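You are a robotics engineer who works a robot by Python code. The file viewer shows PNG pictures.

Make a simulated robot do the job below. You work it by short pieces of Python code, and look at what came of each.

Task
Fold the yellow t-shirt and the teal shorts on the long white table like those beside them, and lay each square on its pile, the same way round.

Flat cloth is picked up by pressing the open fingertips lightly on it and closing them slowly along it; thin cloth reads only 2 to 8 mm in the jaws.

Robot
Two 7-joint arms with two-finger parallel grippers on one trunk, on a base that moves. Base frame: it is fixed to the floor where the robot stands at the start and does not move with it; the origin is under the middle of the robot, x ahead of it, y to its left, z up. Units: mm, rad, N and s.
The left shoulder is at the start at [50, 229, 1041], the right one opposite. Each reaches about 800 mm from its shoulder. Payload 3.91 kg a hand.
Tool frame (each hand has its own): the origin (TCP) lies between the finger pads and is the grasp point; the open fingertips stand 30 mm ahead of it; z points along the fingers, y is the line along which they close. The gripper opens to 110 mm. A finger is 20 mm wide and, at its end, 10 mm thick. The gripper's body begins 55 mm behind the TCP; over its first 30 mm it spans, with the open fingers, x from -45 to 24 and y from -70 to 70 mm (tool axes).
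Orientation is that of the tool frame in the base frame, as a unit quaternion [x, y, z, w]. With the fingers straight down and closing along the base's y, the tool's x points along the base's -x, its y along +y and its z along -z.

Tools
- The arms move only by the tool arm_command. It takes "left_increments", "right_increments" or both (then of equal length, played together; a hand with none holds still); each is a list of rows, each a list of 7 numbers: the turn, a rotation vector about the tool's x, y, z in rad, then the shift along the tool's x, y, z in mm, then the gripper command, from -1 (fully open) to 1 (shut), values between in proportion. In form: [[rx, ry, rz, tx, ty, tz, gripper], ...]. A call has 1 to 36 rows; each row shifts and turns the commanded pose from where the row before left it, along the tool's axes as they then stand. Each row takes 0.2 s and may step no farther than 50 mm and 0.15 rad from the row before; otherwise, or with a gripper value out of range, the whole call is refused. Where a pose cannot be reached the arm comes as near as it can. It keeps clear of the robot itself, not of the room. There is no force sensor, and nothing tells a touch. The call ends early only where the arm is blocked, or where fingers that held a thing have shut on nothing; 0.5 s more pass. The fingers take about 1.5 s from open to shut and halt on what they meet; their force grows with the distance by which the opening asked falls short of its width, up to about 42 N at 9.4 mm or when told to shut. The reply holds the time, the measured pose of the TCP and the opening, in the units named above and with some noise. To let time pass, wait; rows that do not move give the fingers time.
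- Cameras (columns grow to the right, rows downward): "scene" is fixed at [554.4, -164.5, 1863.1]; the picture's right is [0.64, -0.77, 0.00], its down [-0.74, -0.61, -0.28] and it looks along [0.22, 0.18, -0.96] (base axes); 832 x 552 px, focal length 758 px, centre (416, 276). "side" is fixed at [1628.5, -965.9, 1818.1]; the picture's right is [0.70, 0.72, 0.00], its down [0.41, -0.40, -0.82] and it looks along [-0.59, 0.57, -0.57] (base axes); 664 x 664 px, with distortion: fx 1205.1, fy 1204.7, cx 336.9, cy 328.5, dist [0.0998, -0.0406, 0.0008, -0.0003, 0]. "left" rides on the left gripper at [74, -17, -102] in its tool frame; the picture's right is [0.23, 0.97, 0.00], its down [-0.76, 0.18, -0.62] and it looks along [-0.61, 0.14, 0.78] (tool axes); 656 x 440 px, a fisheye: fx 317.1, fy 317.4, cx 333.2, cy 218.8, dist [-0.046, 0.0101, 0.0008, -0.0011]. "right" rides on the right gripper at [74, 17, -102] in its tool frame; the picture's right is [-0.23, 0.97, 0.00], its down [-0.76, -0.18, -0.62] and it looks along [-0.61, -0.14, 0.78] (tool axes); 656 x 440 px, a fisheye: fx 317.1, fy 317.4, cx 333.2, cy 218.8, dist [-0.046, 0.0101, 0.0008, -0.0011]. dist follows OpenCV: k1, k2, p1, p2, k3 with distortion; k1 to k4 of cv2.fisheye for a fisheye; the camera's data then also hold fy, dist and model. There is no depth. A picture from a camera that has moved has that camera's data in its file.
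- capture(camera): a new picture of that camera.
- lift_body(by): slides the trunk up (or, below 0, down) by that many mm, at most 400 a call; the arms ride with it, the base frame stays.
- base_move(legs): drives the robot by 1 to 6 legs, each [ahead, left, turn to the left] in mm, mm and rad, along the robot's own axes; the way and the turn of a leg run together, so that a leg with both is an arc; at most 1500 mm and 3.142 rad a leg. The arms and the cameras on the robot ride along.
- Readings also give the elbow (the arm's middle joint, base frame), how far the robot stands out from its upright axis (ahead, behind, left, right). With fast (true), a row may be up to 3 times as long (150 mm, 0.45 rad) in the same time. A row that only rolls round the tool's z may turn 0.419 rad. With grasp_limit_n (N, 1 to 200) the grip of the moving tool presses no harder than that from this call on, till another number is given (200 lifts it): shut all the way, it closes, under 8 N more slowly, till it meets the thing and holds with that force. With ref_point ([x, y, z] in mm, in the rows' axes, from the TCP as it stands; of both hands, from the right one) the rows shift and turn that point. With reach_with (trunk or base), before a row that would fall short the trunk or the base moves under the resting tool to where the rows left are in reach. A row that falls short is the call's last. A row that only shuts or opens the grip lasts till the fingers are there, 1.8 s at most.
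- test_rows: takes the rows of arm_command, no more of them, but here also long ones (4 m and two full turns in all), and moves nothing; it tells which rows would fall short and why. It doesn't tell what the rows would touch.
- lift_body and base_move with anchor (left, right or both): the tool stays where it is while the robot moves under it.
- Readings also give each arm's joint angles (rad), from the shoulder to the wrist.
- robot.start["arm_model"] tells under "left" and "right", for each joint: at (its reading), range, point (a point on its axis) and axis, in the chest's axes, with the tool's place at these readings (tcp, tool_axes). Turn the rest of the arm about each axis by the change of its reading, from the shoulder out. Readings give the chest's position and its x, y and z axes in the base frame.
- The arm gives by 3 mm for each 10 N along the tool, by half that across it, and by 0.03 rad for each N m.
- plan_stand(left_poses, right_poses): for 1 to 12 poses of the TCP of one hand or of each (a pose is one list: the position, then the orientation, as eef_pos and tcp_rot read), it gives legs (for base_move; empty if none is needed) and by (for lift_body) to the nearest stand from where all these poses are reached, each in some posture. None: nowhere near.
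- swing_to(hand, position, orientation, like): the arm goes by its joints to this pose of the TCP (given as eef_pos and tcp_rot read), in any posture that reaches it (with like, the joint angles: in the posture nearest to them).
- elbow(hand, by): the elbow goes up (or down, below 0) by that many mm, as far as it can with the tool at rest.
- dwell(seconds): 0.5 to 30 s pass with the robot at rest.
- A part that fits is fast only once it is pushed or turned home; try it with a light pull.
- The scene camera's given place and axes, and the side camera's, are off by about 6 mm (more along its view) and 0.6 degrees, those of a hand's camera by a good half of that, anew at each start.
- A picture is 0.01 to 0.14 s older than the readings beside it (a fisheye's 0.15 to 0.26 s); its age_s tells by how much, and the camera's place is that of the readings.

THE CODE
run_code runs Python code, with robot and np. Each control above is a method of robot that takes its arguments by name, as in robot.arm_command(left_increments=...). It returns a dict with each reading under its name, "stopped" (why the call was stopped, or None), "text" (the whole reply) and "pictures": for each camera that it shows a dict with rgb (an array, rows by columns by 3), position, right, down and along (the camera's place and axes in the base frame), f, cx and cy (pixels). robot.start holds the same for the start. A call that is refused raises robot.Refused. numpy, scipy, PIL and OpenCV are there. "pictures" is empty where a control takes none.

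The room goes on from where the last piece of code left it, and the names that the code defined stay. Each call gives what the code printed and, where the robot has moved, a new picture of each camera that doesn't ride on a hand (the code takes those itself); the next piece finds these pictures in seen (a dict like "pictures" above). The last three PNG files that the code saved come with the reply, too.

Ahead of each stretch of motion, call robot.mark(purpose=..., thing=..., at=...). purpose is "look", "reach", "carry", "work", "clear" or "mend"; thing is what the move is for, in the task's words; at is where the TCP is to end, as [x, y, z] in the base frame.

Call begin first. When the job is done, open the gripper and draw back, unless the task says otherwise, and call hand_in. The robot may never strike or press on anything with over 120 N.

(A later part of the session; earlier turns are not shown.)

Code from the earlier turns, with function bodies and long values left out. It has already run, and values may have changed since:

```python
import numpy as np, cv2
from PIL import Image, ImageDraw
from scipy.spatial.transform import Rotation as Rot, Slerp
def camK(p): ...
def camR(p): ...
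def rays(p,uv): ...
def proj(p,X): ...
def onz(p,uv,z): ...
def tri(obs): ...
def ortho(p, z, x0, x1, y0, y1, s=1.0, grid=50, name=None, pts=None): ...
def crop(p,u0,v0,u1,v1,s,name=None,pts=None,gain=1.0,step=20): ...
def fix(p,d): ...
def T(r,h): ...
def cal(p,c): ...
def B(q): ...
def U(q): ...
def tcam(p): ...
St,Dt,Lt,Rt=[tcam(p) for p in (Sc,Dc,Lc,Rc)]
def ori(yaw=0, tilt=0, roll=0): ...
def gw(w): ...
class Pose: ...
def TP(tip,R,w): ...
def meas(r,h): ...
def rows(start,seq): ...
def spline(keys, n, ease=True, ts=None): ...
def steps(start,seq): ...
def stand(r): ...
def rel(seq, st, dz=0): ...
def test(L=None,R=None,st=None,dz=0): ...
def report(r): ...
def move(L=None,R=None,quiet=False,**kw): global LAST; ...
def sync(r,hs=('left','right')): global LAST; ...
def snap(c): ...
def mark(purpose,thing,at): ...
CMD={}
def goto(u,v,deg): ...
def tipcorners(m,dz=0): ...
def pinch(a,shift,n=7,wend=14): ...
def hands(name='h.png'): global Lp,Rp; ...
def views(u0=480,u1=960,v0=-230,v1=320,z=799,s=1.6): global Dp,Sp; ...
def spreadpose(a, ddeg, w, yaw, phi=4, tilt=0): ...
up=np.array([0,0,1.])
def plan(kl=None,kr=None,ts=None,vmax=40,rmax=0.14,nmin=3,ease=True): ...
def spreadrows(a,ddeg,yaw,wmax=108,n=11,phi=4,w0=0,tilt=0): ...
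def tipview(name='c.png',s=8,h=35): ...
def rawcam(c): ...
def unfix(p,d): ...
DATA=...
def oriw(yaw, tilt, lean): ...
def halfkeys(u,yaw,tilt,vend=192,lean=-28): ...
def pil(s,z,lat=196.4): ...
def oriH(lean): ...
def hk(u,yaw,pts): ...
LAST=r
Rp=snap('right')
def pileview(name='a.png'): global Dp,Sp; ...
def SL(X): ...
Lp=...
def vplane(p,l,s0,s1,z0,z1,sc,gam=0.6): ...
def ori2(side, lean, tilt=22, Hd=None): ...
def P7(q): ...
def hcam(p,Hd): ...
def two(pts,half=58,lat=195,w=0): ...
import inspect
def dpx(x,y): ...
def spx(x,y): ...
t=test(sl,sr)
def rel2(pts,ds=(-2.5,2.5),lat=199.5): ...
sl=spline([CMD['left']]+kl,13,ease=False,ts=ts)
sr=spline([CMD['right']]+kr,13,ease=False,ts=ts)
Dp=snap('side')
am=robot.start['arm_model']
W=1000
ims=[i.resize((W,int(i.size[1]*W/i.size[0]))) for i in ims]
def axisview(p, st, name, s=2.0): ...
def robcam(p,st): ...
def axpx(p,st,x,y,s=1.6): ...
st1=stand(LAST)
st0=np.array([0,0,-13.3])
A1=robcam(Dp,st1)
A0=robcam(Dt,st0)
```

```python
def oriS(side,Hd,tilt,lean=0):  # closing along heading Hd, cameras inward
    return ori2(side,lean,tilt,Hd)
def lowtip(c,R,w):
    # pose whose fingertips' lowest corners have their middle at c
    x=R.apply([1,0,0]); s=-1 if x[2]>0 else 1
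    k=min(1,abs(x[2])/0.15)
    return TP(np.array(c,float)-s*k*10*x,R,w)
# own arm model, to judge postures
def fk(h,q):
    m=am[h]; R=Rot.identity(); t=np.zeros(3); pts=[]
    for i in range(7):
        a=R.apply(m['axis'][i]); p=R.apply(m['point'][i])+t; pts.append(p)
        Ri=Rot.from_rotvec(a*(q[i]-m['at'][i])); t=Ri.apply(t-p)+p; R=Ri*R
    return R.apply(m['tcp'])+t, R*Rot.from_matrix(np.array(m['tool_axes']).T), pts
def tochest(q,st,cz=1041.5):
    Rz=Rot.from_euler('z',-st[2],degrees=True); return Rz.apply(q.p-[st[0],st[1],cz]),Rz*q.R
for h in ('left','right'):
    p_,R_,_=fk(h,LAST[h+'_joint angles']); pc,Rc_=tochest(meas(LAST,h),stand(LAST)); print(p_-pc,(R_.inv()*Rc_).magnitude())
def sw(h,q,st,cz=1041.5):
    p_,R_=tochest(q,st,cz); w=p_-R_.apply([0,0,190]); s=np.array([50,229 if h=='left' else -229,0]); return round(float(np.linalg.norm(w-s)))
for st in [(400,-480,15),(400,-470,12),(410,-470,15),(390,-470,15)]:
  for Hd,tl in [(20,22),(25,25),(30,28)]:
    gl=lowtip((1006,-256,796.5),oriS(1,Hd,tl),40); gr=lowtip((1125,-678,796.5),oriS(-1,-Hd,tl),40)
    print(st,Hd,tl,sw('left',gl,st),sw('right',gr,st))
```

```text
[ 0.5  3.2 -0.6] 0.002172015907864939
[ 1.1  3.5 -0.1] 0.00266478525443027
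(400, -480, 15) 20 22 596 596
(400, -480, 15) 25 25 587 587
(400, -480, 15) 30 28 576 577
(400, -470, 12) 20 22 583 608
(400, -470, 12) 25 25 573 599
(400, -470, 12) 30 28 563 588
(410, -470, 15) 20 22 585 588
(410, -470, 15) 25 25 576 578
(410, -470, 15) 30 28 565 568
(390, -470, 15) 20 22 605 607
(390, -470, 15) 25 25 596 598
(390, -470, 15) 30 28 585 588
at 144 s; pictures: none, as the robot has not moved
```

```python
S1=(405,-475,15)
gl=lowtip((1006,-256,796.5),oriS(1,25,25),40); gr=lowtip((1125,-678,796.5),oriS(-1,-25,25),40)
mark('reach','teal shorts',gr.p)
r=robot.base_move(legs=[goto(*S1)]); sync(r); report(r); print(r['text'][:300])
Sp=snap('scene'); Dp=snap('side'); Lp=snap('left'); Rp=snap('right')
Image.fromarray(np.hstack([Lp['rgb'],Rp['rgb']])).save('h.png')
```

```text
t 151.6 stopped stopped in leg 1: the robot was blocked (the scanner: something stands in the base's way); the commanded pose is now the measured one stand [ 311.6 -107.5   17.2] chest z 1041.8
left tip [644.3  78.4 960.1] z-axis [ 16. -34. -93.] y-axis [-96. -29.  -6.] w 28.3 | err [0. 0. 0.] rot 0.0 | q [2.02, 0.81, -1.65, 2.09, -1.12, 1.25, -0.31] elb [ 427.2  391.1 1139. ]
right tip [684.5 -39.2 960.7] z-axis [ -6.  37. -93.] y-axis [96. 29.  5.] w 28.3 | err [0. 0. 0.] rot 0.0 | q [2.18, 0.69, -1.84, 2.06, -1.03, 1.1, -0.31] elb [ 683.6 -420.6 1181.8]
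time_s: 151.6
left_eef_pos: [602.0, 233.4, 987.9]
left_tcp_rot: [0.848, -0.493, 0.178, 0.071]
left_width: 28.3
left_joint angles: [2.018, 0.81, -1.651, 2.093, -1.121, 1.25, -0.314]
left_elbow: [325.8, 478.9, 1139.0]
right_eef_pos: [679.5, 108.9, 988.5]
right_tcp_rot: [0.487, 0.852, 0.117, -0.152]
ri
at 152 s; pictures: scene, side, h.png
```

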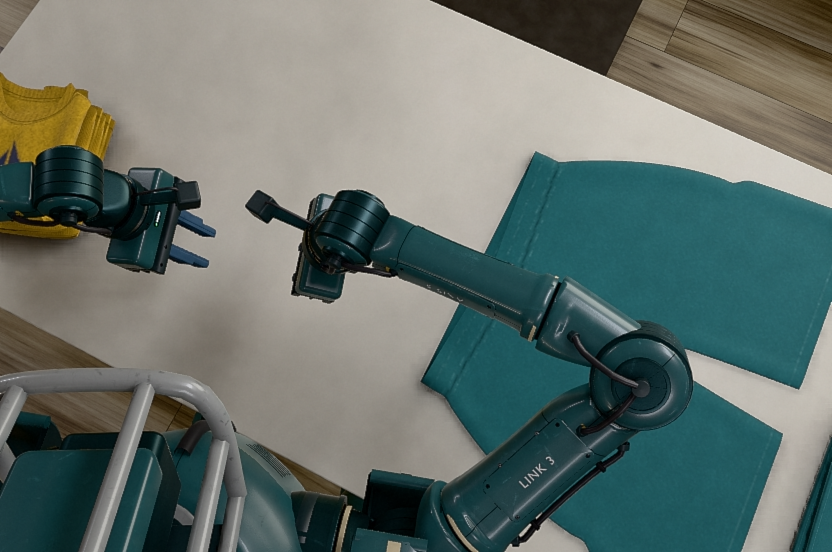

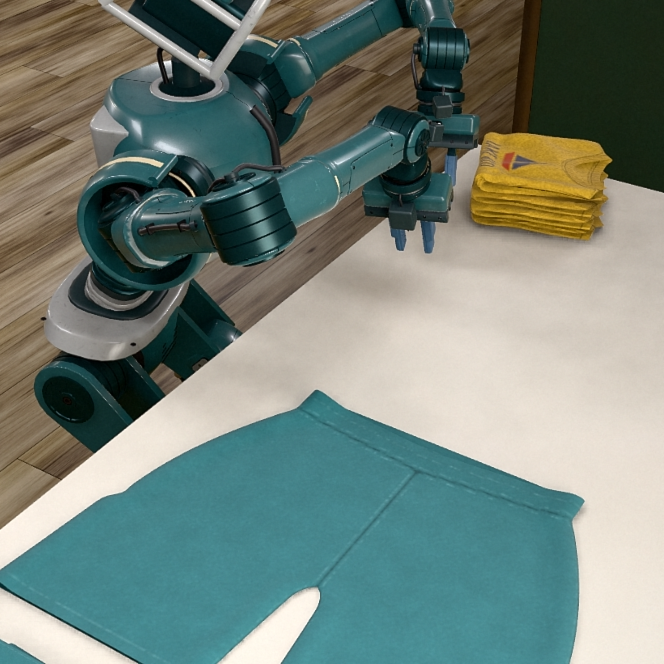

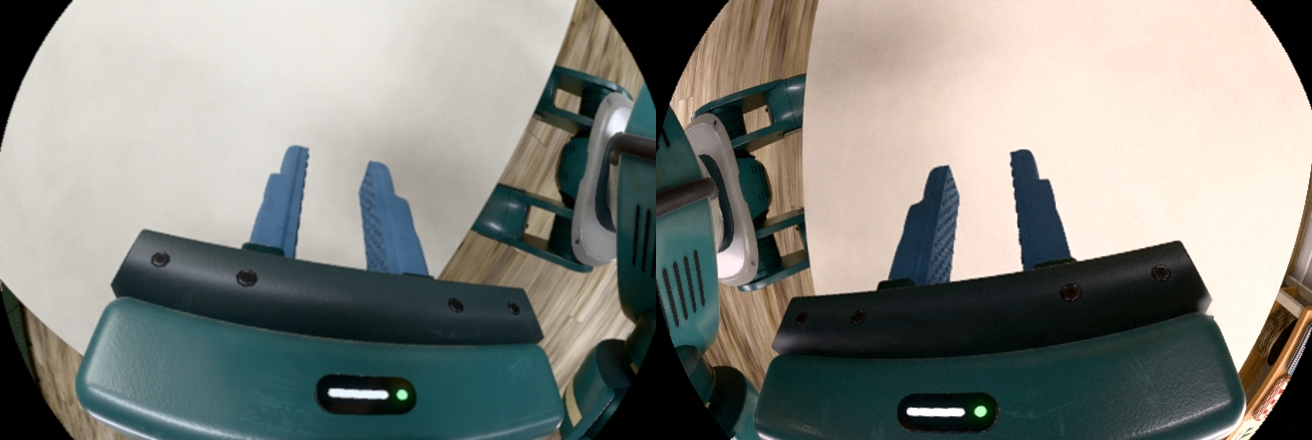

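```python
S2=(160,-485,4)
dl=lowtip((632,-345,796.8),ori2(1,0,10,0),28); dr=lowtip((580,-610,796.8),ori2(-1,0,10,0),28)
dl2=lowtip((540,-345,796.8),ori2(1,0,10,0),28); dr2=lowtip((502,-610,796.8),ori2(-1,0,10,0),28)
print(test([dl,dl2],[dr,dr2],st=S2), sw('left',dl2,S2),sw('right',dr2,S2))
mark('reach','teal shorts',dr.p)
r=robot.base_move(legs=[goto(*S2)]); sync(r); report(r)
views(440,1200,-800,-150,799,1.3)
```

```text
every row is in reach 353 286
t 155.2 stopped None stand [ 165.9 -473.6    4. ] chest z 1041.7
left tip [ 528.4 -374.3  960. ] z-axis [  7. -37. -93.] y-axis [-100.   -6.   -6.] w 28.3 | err [0. 0. 0.] rot 0.0 | q [2.02, 0.81, -1.65, 2.09, -1.12, 1.25, -0.31] elb [ 390.8  -20.4 1139.2]
right tip [ 540.  -498.   960.6] z-axis [  3.  38. -93.] y-axis [100.   6.   5.] w 28.3 | err [0. 0. 0.] rot 0.0 | q [2.18, 0.69, -1.84, 2.06, -1.03, 1.1, -0.31] elb [ 450.1 -868.8 1182. ]
at 155 s; pictures: scene, side, a.png
```

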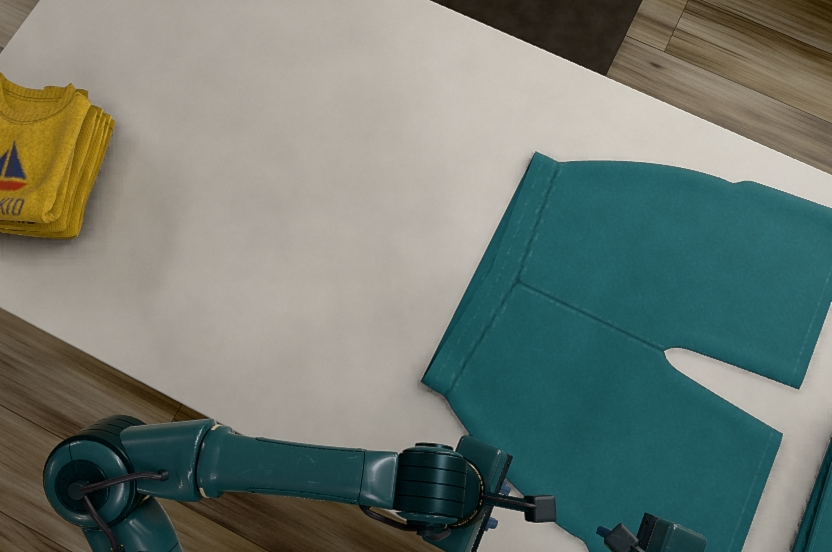

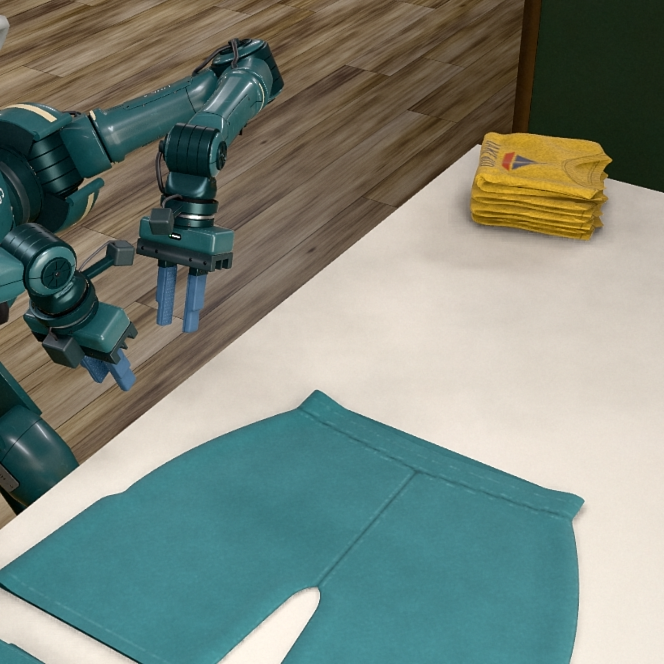

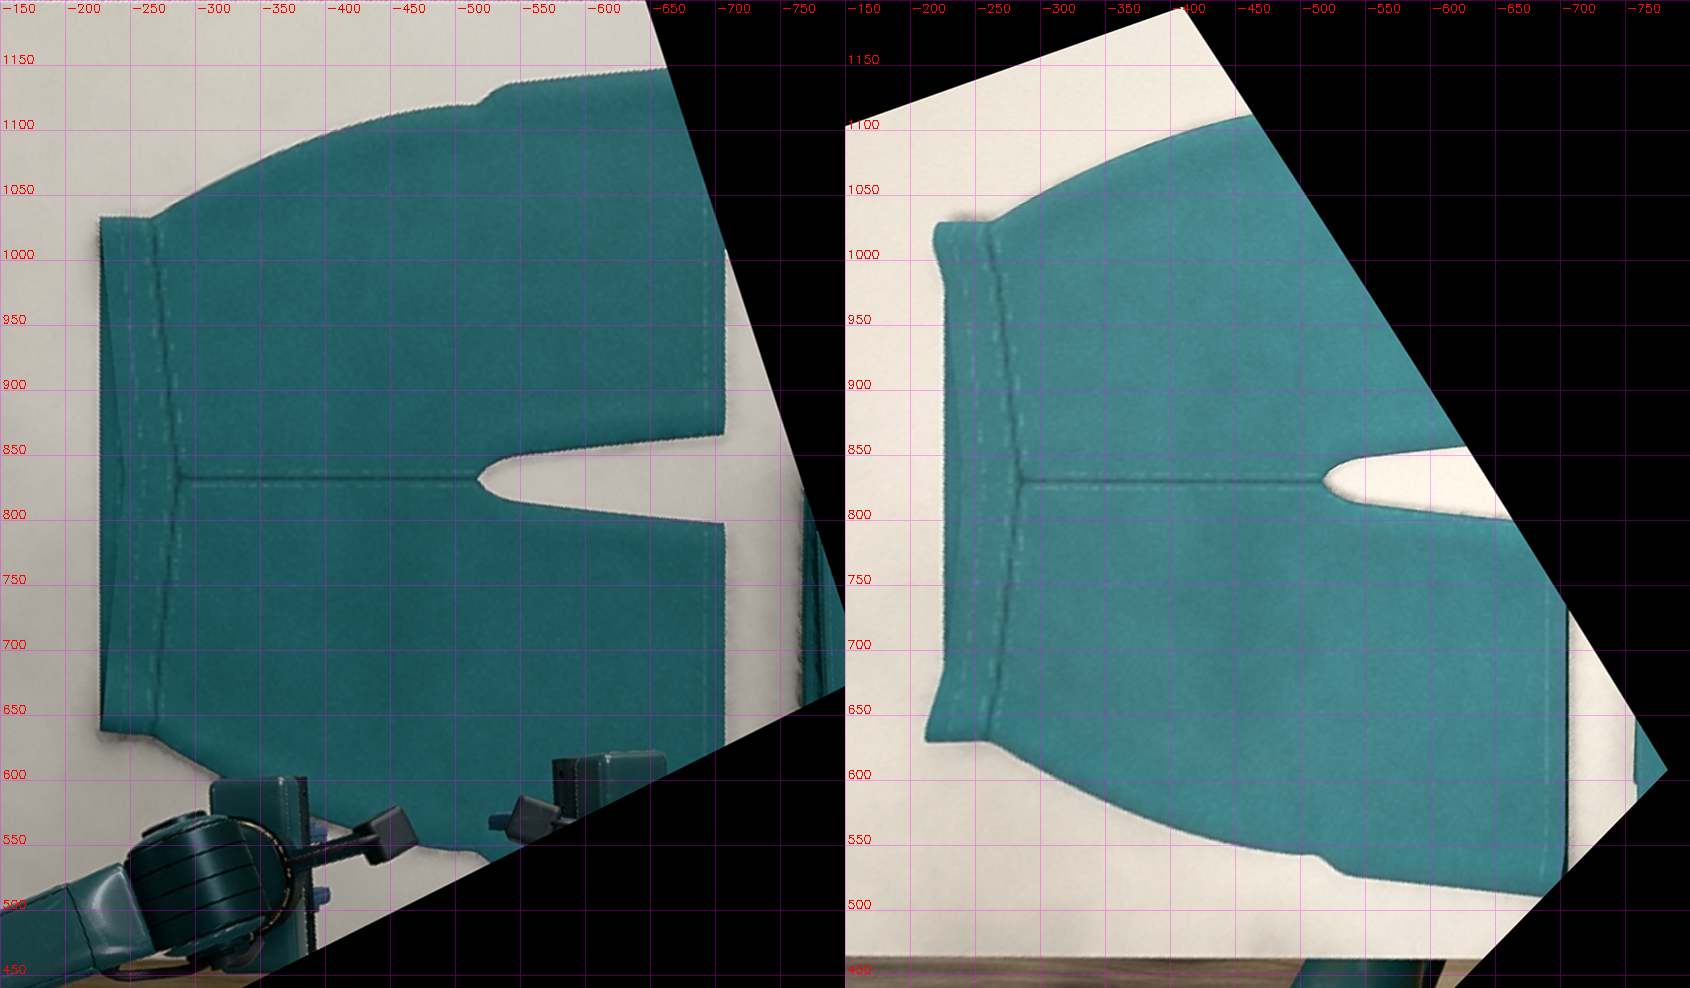

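```python
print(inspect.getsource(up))
sl,sr=plan([CMD['left'],up(dl,45),up(dl,8)],[CMD['right'],up(dr,45),up(dr,8)],ts=[0,3,4.3],vmax=35)
sl+=[up(dl,3),dl]; sr+=[up(dr,3),dr]
t=test(sl,sr); print(len(sl),t)
if t.startswith('every'):
    mark('reach','teal shorts',dr.p)
    r=move(sl,sr)
    hands()
```

```text
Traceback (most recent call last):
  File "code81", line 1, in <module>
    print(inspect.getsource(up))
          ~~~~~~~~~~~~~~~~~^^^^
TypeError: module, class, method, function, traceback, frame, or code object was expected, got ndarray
at 155 s; pictures: none, as the robot has not moved
```

```python
def hi(q,dz,w=None): return Pose(q.p+np.array([0,0,dz]),q.R,q.w if w is None else w)
def sh(q,d,w=None): return Pose(q.p+np.array(d,float),q.R,q.w if w is None else w)
CMD['left'].w=28; CMD['right'].w=28
sl,sr=plan([CMD['left'],hi(dl,45),hi(dl,8)],[CMD['right'],hi(dr,45),hi(dr,8)],ts=[0,3,4.3],vmax=35)
sl+=[hi(dl,3),dl]; sr+=[hi(dr,3),dr]
t=test(sl,sr); print(len(sl),t)
if t.startswith('every'):
    mark('reach','teal shorts',dr.p)
    r=move(sl,sr)
    hands()
```

```text
11 every row is in reach
t 157.6 stopped None stand [ 165.7 -473.8    4. ] chest z 1042.9
left tip [ 631.6 -355.4  801.7] z-axis [  0. -18. -98.] y-axis [-100.   -0.   -0.] w 28.3 | err [-0.4 -0.6  3.1] rot 0.006 | q [1.73, 0.56, -1.87, 1.67, -1.35, 1.2, -0.59] elb [ 459.2  -78.7 1081.1]
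right tip [ 580.  -600.4  801.5] z-axis [  0.  17. -99.] y-axis [100.  -0.   0.] w 28.3 | err [-0.  -0.3  3. ] rot 0.003 | q [1.96, 0.79, -2.13, 2.02, -1.36, 1.05, -0.4] elb [ 460.7 -894.2 1121. ]
at 158 s; pictures: scene, side, h.png
```

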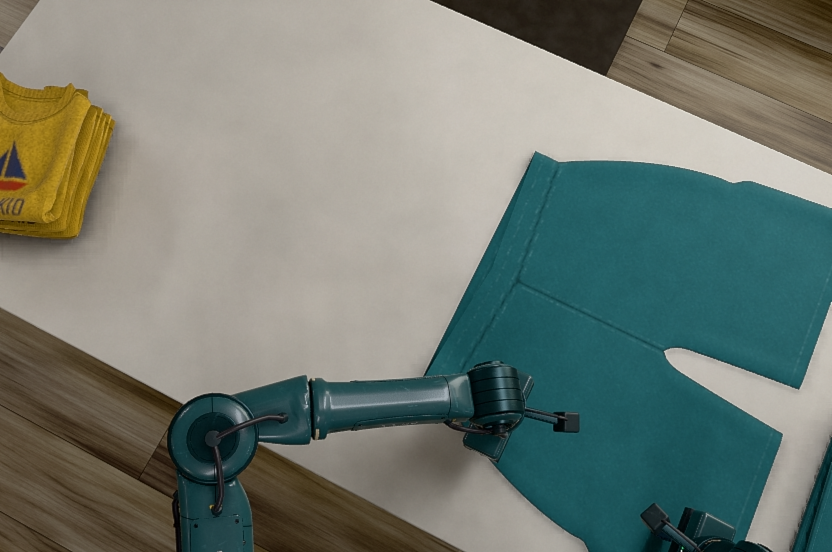

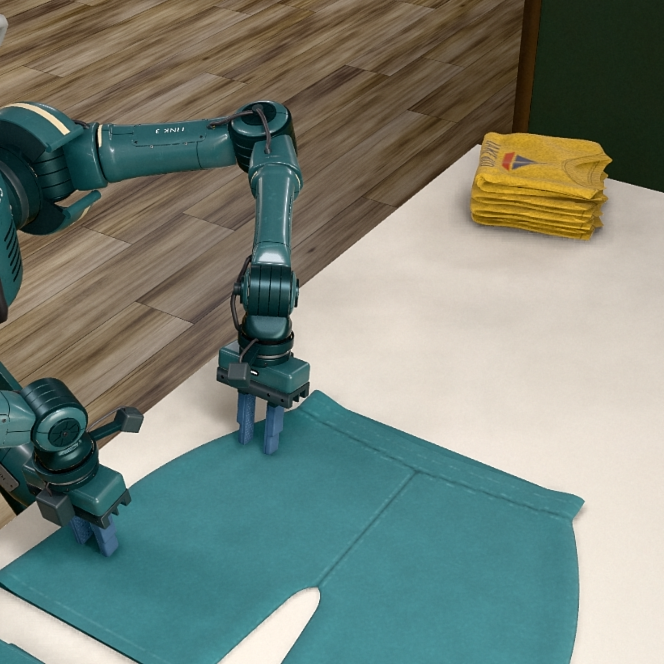

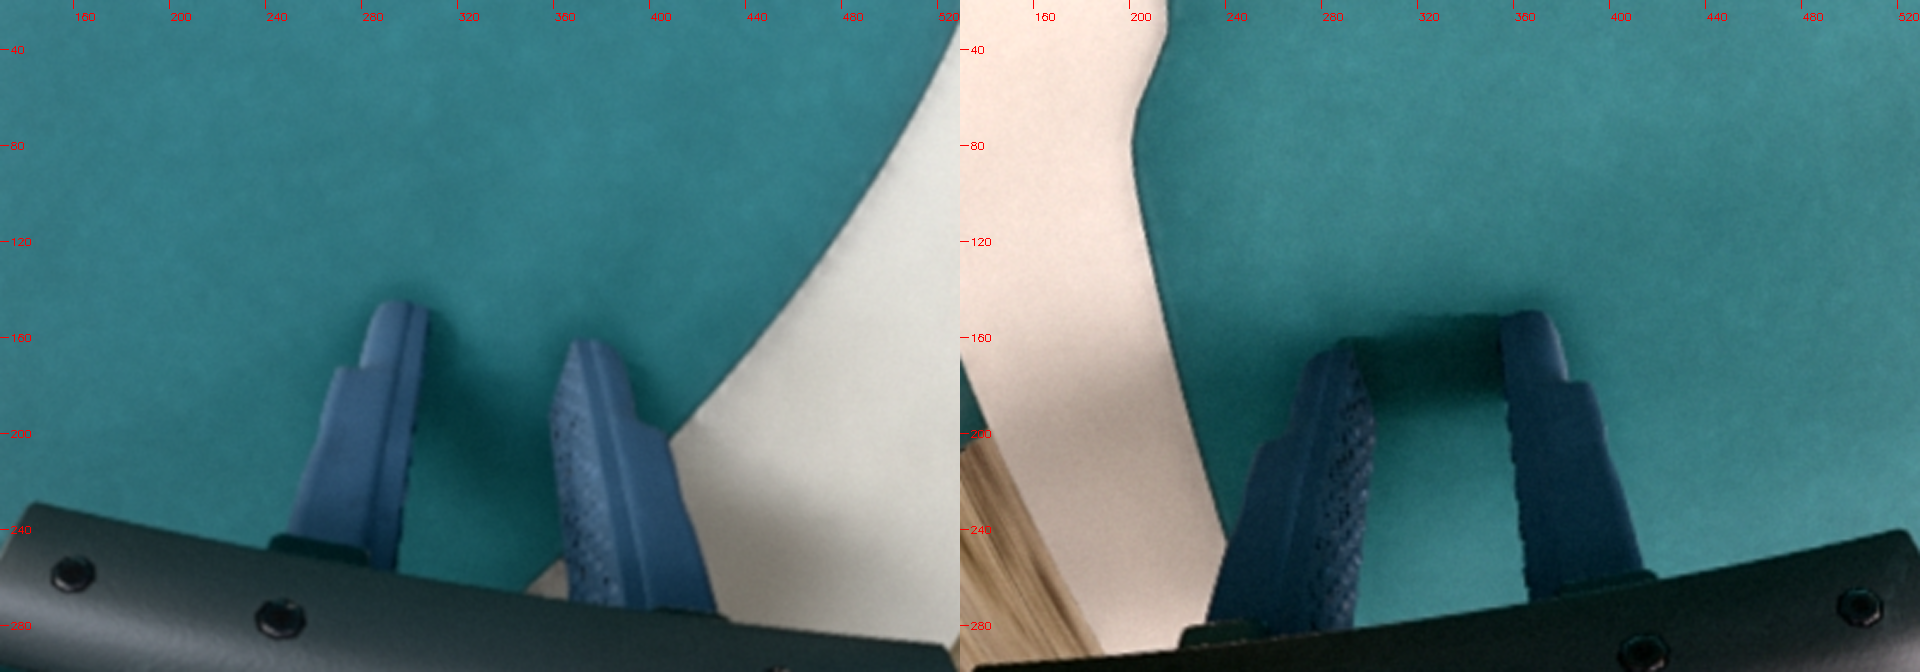

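```python
mark('work','teal shorts',dr2.p)
sl=spline([dl,sh(dl,(-29,0,0.5))],4); sr=spline([dr,sh(dr,(-25,0,0.5))],4)
r=move(sl,sr)
views(440,1200,-800,-150,799,1.3); hands()
```

```text
t 158.8 stopped None stand [ 165.7 -473.8    4. ] chest z 1042.6
left tip [ 604.2 -355.8  801.8] z-axis [  0. -18. -98.] y-axis [-100.   -0.   -0.] w 28.3 | err [ 1.2 -0.9  2.7] rot 0.006 | q [1.75, 0.6, -1.88, 1.79, -1.39, 1.18, -0.51] elb [ 450.6  -67.4 1084.9]
right tip [ 555.9 -599.9  801.9] z-axis [  0.  17. -98.] y-axis [100.  -0.   0.] w 28.1 | err [0.9 0.3 2.8] rot 0.005 | q [1.98, 0.82, -2.14, 2.12, -1.41, 1.04, -0.32] elb [ 454.  -900.7 1122.1]
at 159 s; pictures: scene, side, a.png, h.png
```

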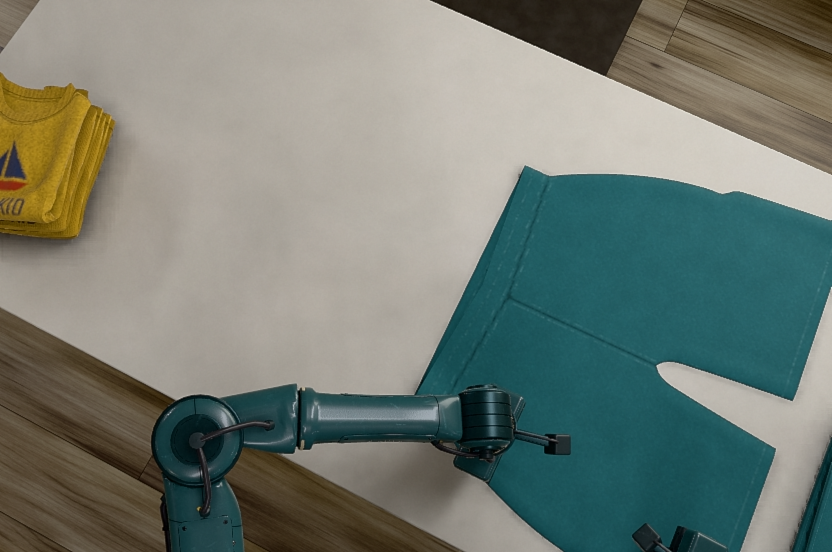

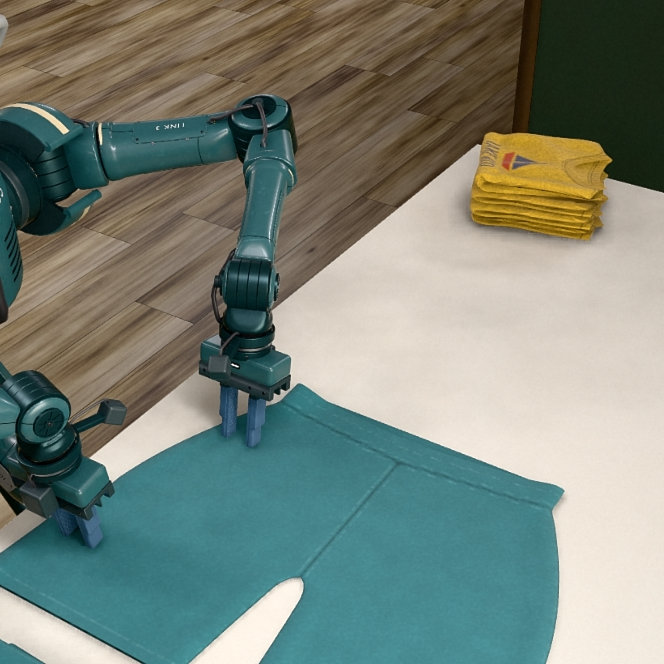

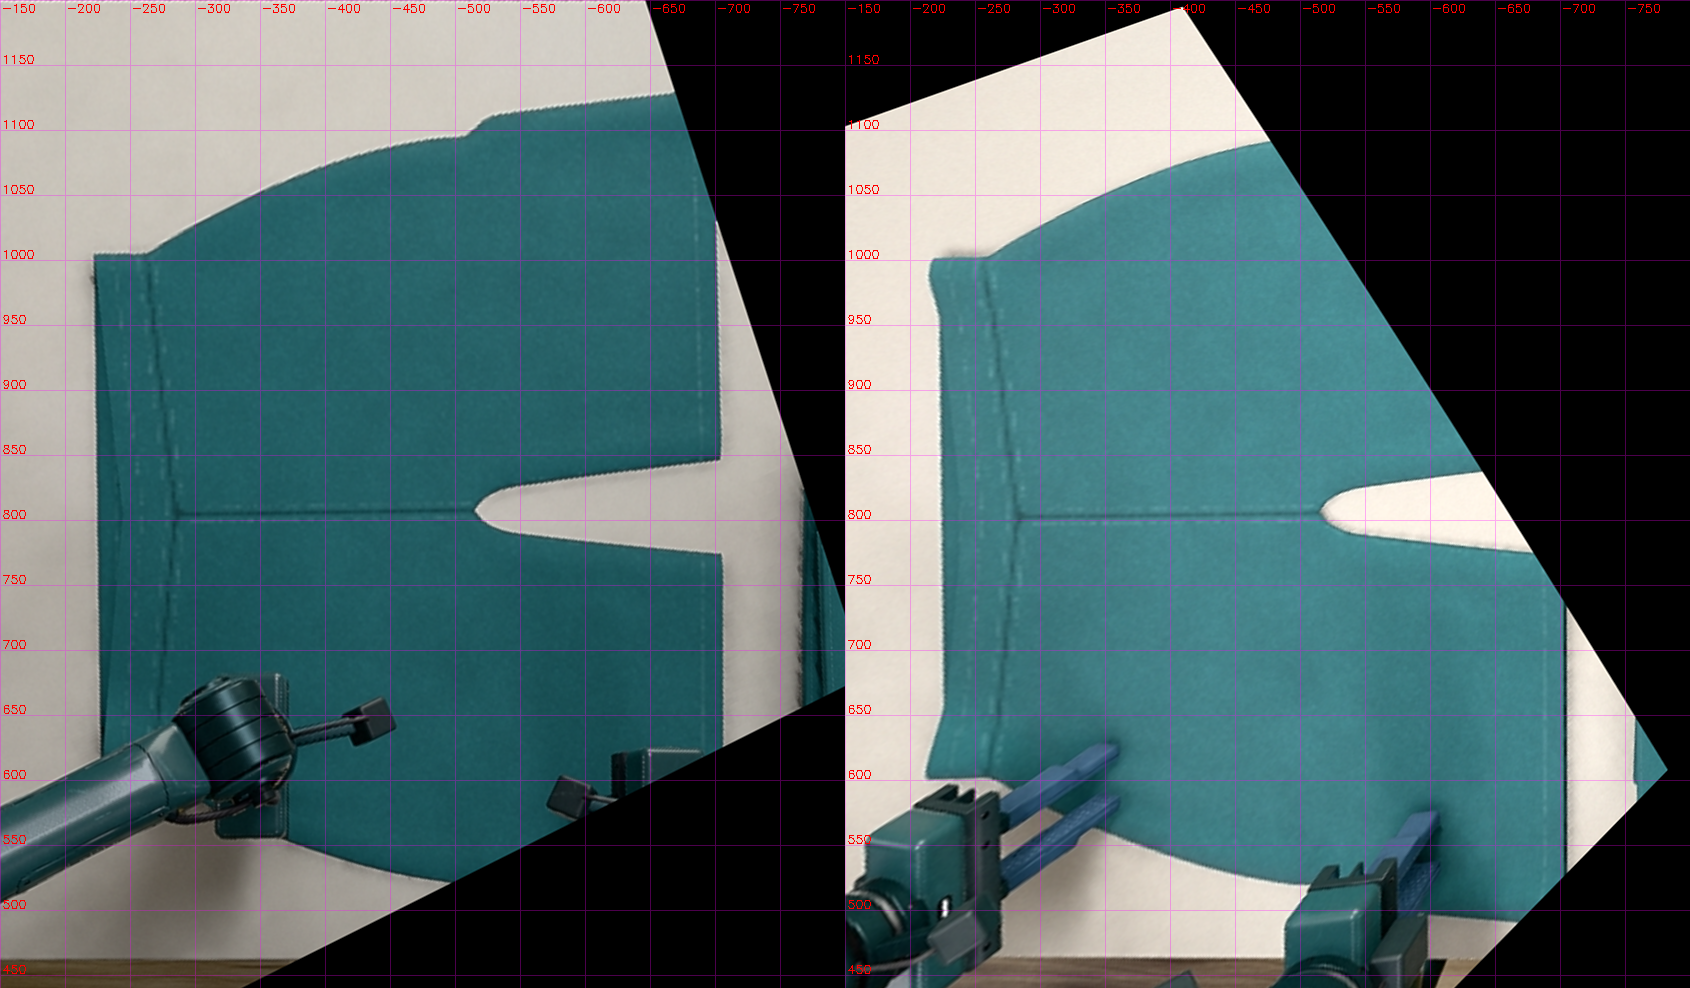

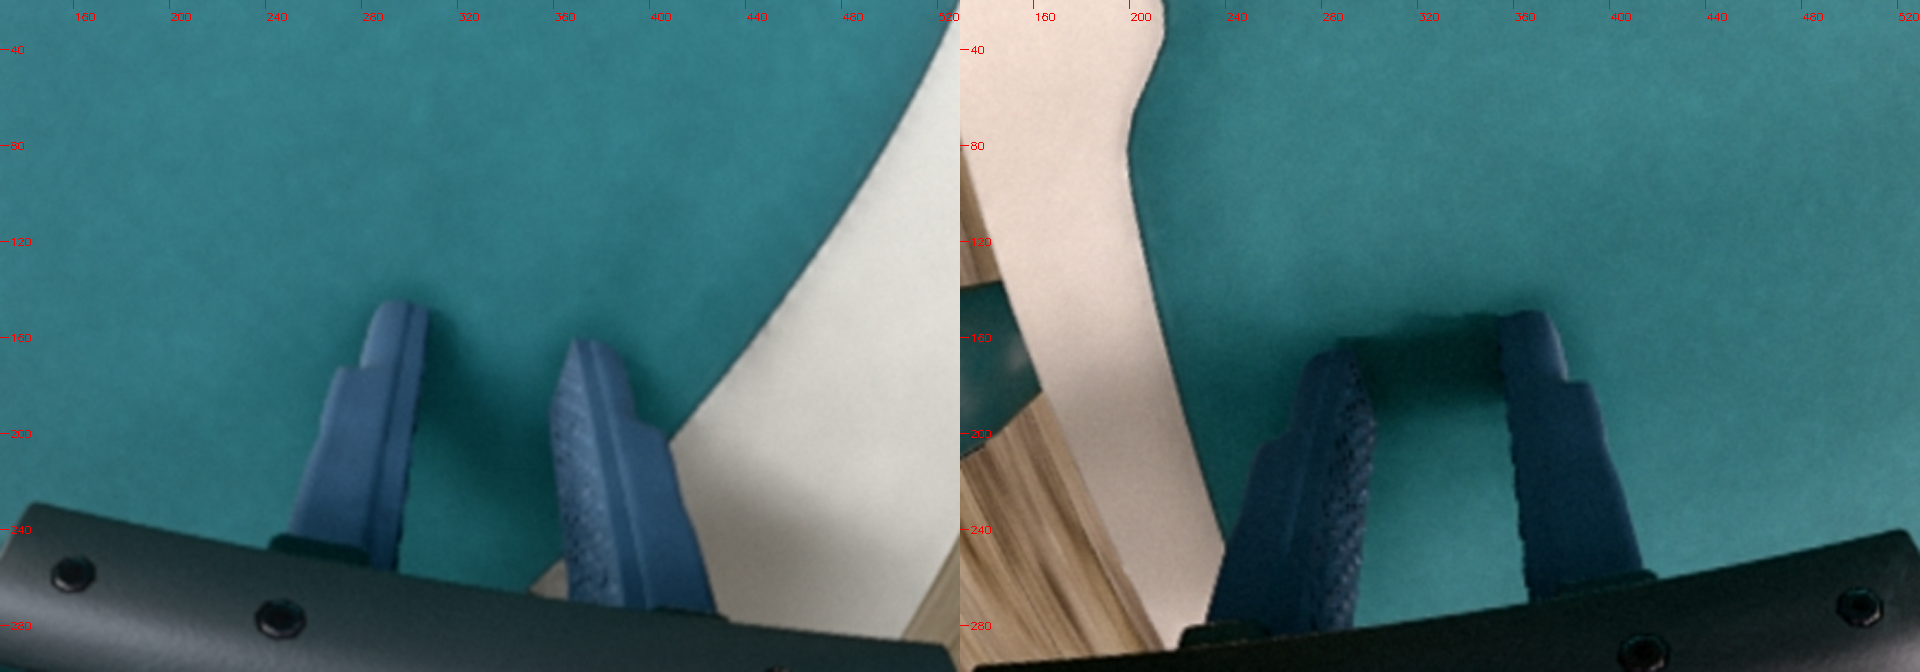

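```python
a_l,a_r=CMD['left'],CMD['right']
e_l,e_r=sh(dl,(-93,0,0.5)),sh(dr,(-79,0,0.5))
sl=spline([a_l,e_l],7); sr=spline([a_r,e_r],7)
t=test(sl,sr); print(t)
if t.startswith('every'):
    r=move(sl,sr,quiet=True); print([np.round(meas(r,h).tip,1) for h in ('left','right')])
    kl=[e_l,hi(e_l,28),TP((600,-358,880),ori2(1,0,16,4),34),TP((665,-360,905),ori2(1,0,22,9),40)]
    kr=[e_r,hi(e_r,28),TP((535,-670,930),ori2(-1,0,-4,-9),34),TP((580,-775,1020),ori2(-1,0,-18,-18),40)]
    sl,sr=plan(kl,kr,ts=[0,1.2,3,5],vmax=45)
    t=test(sl,sr); print(len(sl),t)
    if t.startswith('every'):
        mark('look','pile of shorts',kr[-1].p)
        r=move(sl,sr)
    views(400,1160,-800,-150,799,1.3)
    PA=snap('right'); Image.fromarray(cv2.resize(PA['rgb'],None,fx=2.5,fy=2.5,interpolation=cv2.INTER_CUBIC)).save('h.png')
```

```text
every row is in reach
[array([ 540.5, -355.8,  802. ]), array([ 502.1, -599.8,  802.4])]
12 every row is in reach
t 163.6 stopped None stand [ 165.7 -473.8    4. ] chest z 1041.8
left tip [ 664.6 -360.7  905.4] z-axis [  6. -37. -93.] y-axis [-99. -15.   0.] w 39.0 | err [-0.4 -0.7  0.4] rot 0.003 | q [1.82, 0.62, -1.71, 1.57, -1.16, 1.25, -0.58] elb [ 443.6  -62.7 1104. ]
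right tip [ 579.6 -775.6 1019.8] z-axis [ -9. -29. -95.] y-axis [ 95. -31.   0.] w 40.3 | err [-0.4 -0.6 -0.2] rot 0.003 | q [2.46, 0.88, -2.13, 1.78, -1.16, 1.92, -0.46] elb [ 385.7 -919.4 1197.9]
at 164 s; pictures: scene, side, a.png, h.png
```

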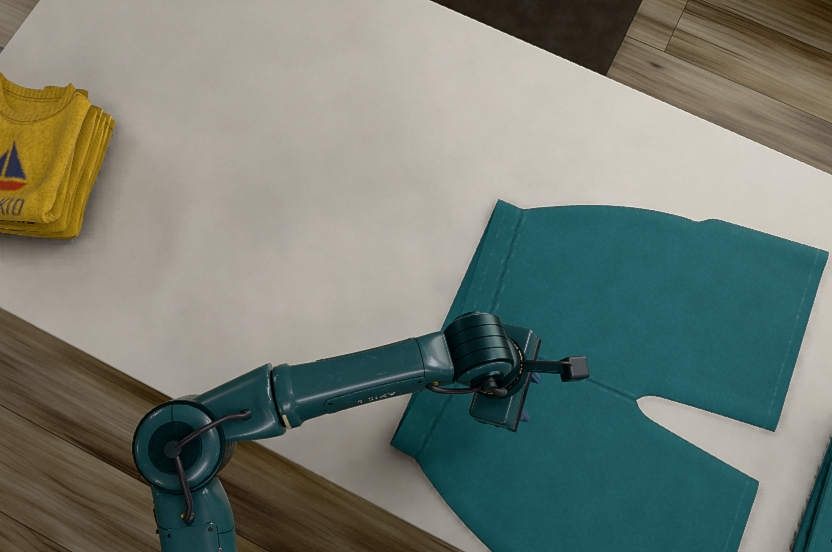

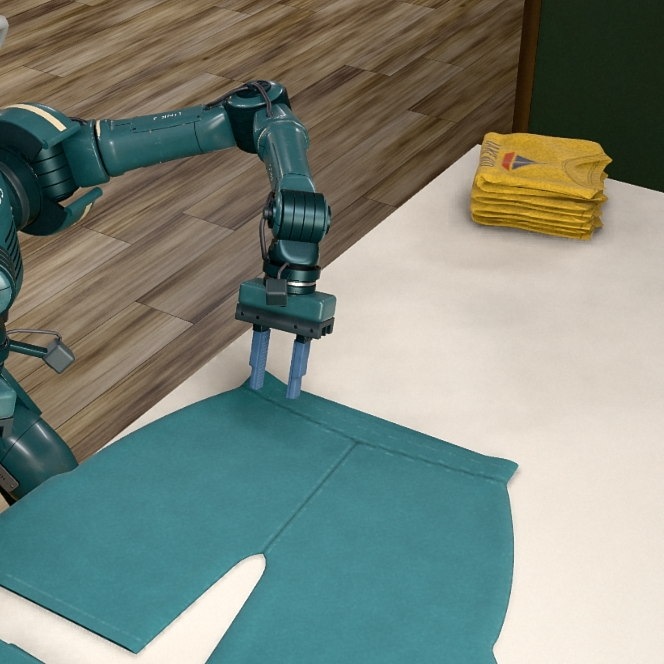

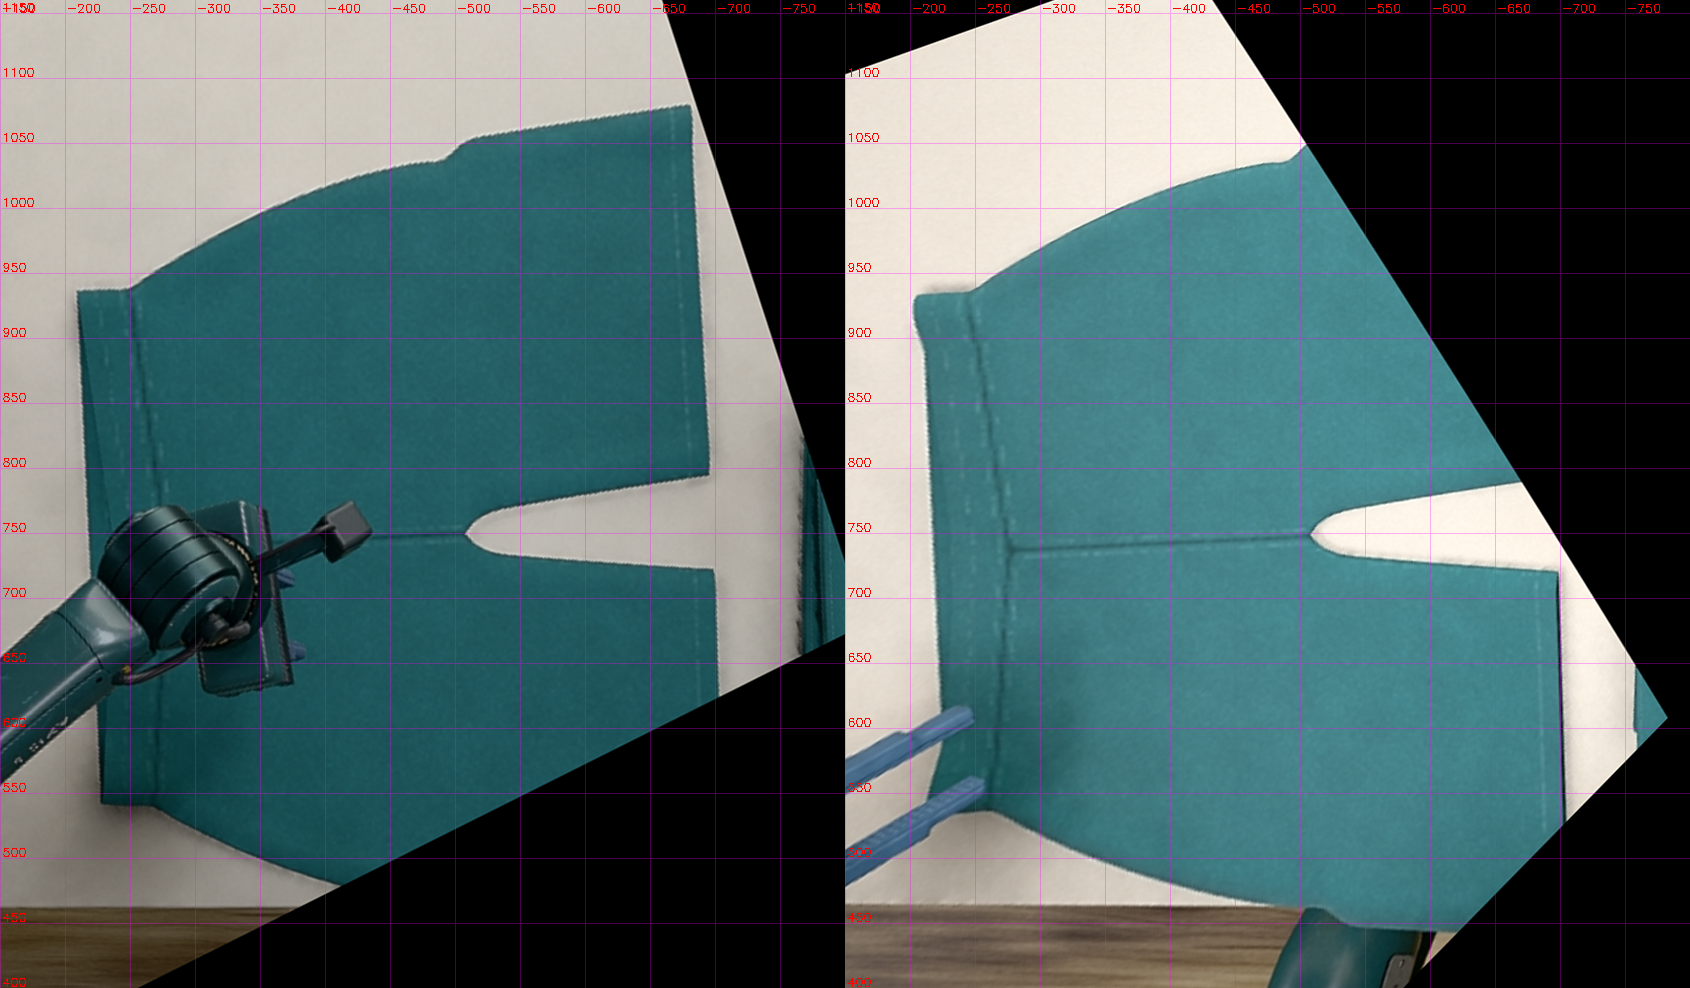

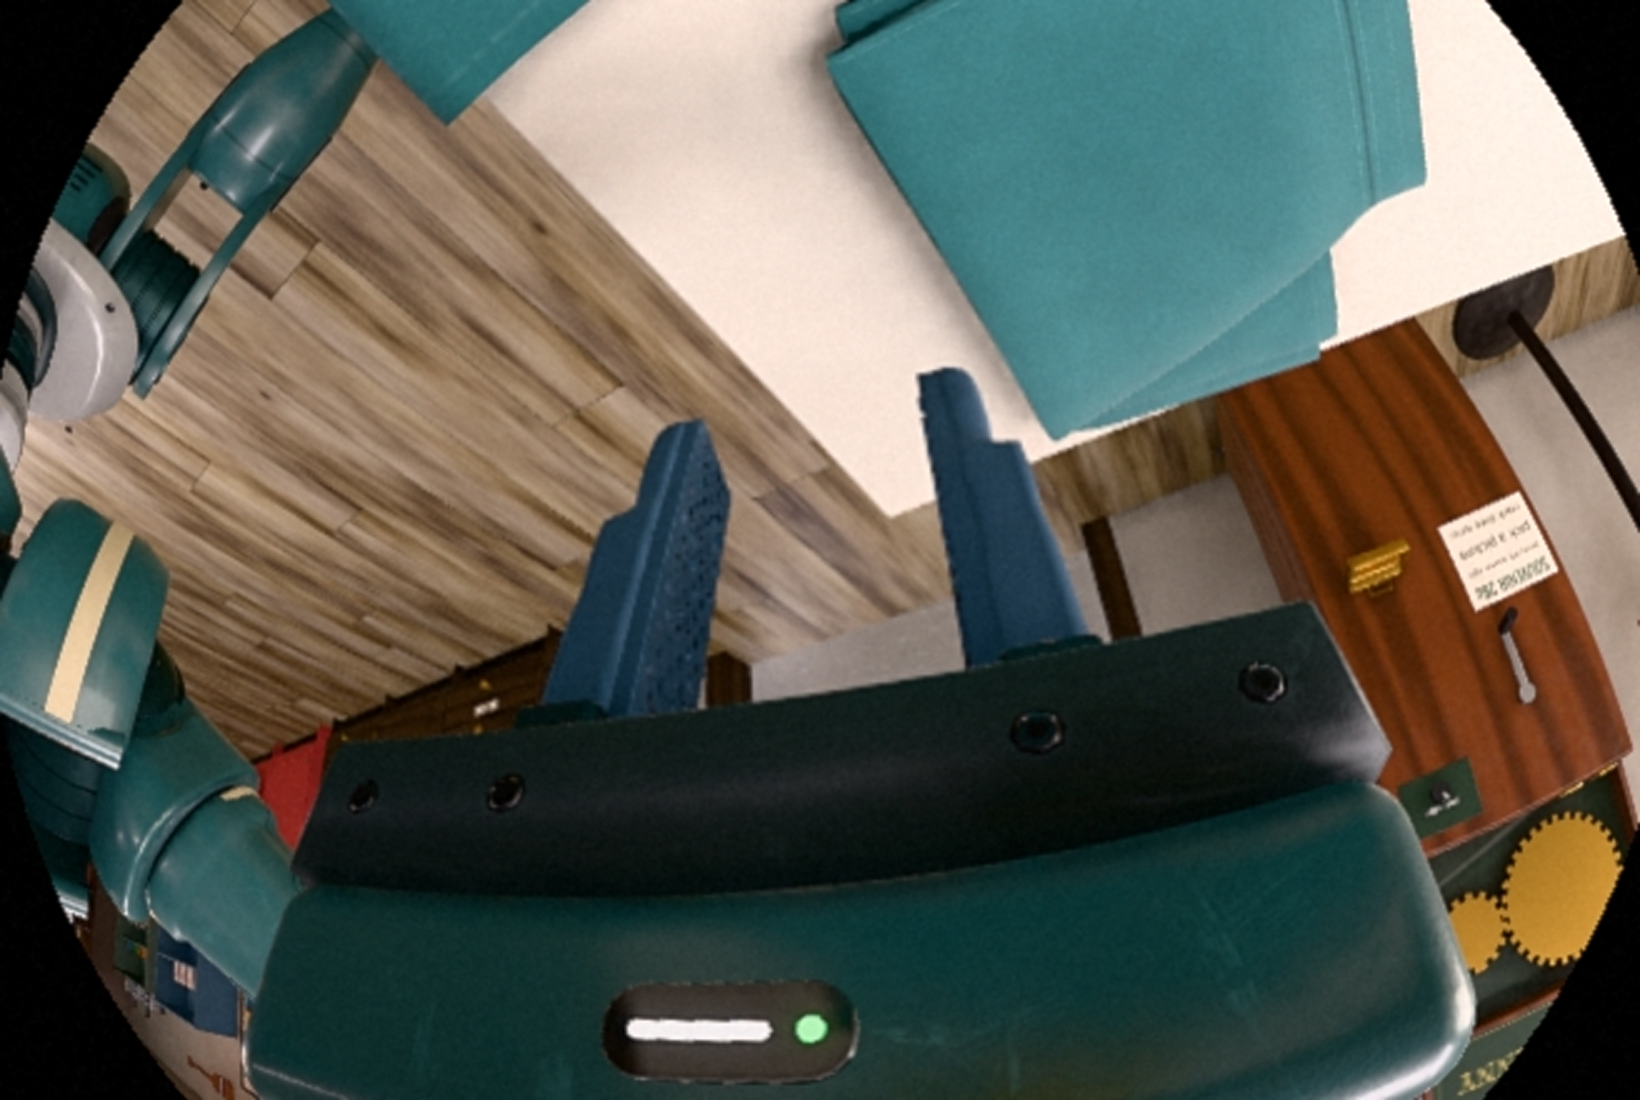

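```python
S1=(298,-455,17)
gl=lowtip((912,-240,796.8),oriS(1,26,26),40); gr=lowtip((1052,-652,796.8),oriS(-1,-24,29),40)
print(sw('left',gl,S1),sw('right',gr,S1))
for vb in (-430,-445,-460,-475):
    print(vb,sw('left',gl,(298,vb,17)),sw('right',gr,(298,vb,17)))
ortho(PA,840,480,960,-1150,-650,2.0,50,'b.png')
```

```text
599 607
-430 597 611
-445 598 608
-460 600 606
-475 602 604
at 164 s; pictures: b.png
```

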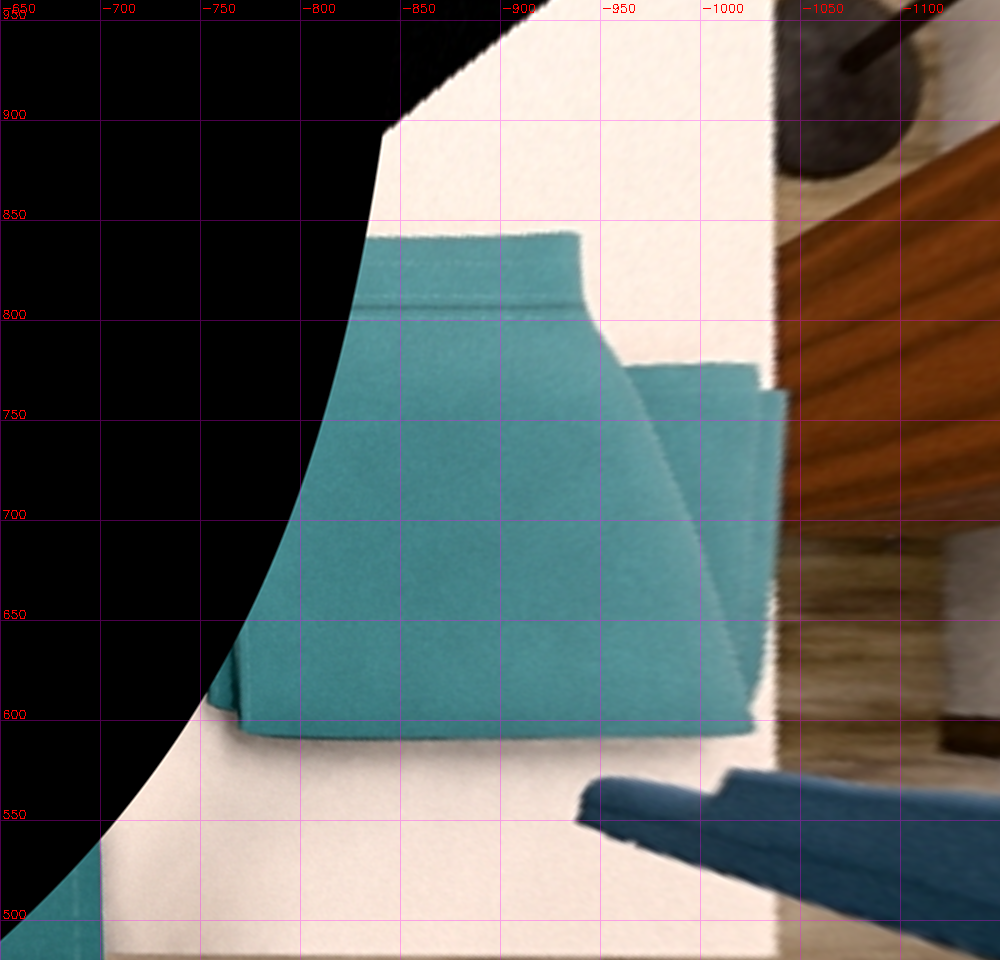

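```python
S1=(300,-468,17)
gl=lowtip((912,-240,796.8),oriS(1,30,28),40); gr=lowtip((1052,-652,796.8),oriS(-1,-28,33),40)
print(sw('left',gl,S1),sw('right',gr,S1)); print(test([gl],[gr],st=S1))
mark('reach','teal shorts',gr.p)
r=robot.base_move(legs=[goto(*S1)]); sync(r); report(r)
import time; time.sleep(0.6)
PB=snap('right'); Image.fromarray(cv2.resize(PB['rgb'],None,fx=2.5,fy=2.5,interpolation=cv2.INTER_CUBIC)).save('h.png')
ortho(PB,840,480,960,-1150,-650,2.0,50,'b.png')
```

```text
591 593
every row is in reach
t 165.2 stopped None stand [ 299.8 -468.    17. ] chest z 1041.8
left tip [ 761.9 -243.8  905. ] z-axis [ 14. -35. -93.] y-axis [-93. -38.   0.] w 39.0 | err [0. 0. 0.] rot 0.0 | q [1.82, 0.62, -1.71, 1.57, -1.16, 1.25, -0.58] elb [ 477.9   -4.  1104. ]
right tip [ 772.9 -667.2 1019.6] z-axis [ -3. -30. -95.] y-axis [100.  -9.   0.] w 40.3 | err [0. 0. 0.] rot 0.0 | q [2.46, 0.88, -2.13, 1.78, -1.16, 1.92, -0.46] elb [ 616.6 -851.6 1197.9]
at 165 s; pictures: scene, side, h.png, b.png
```

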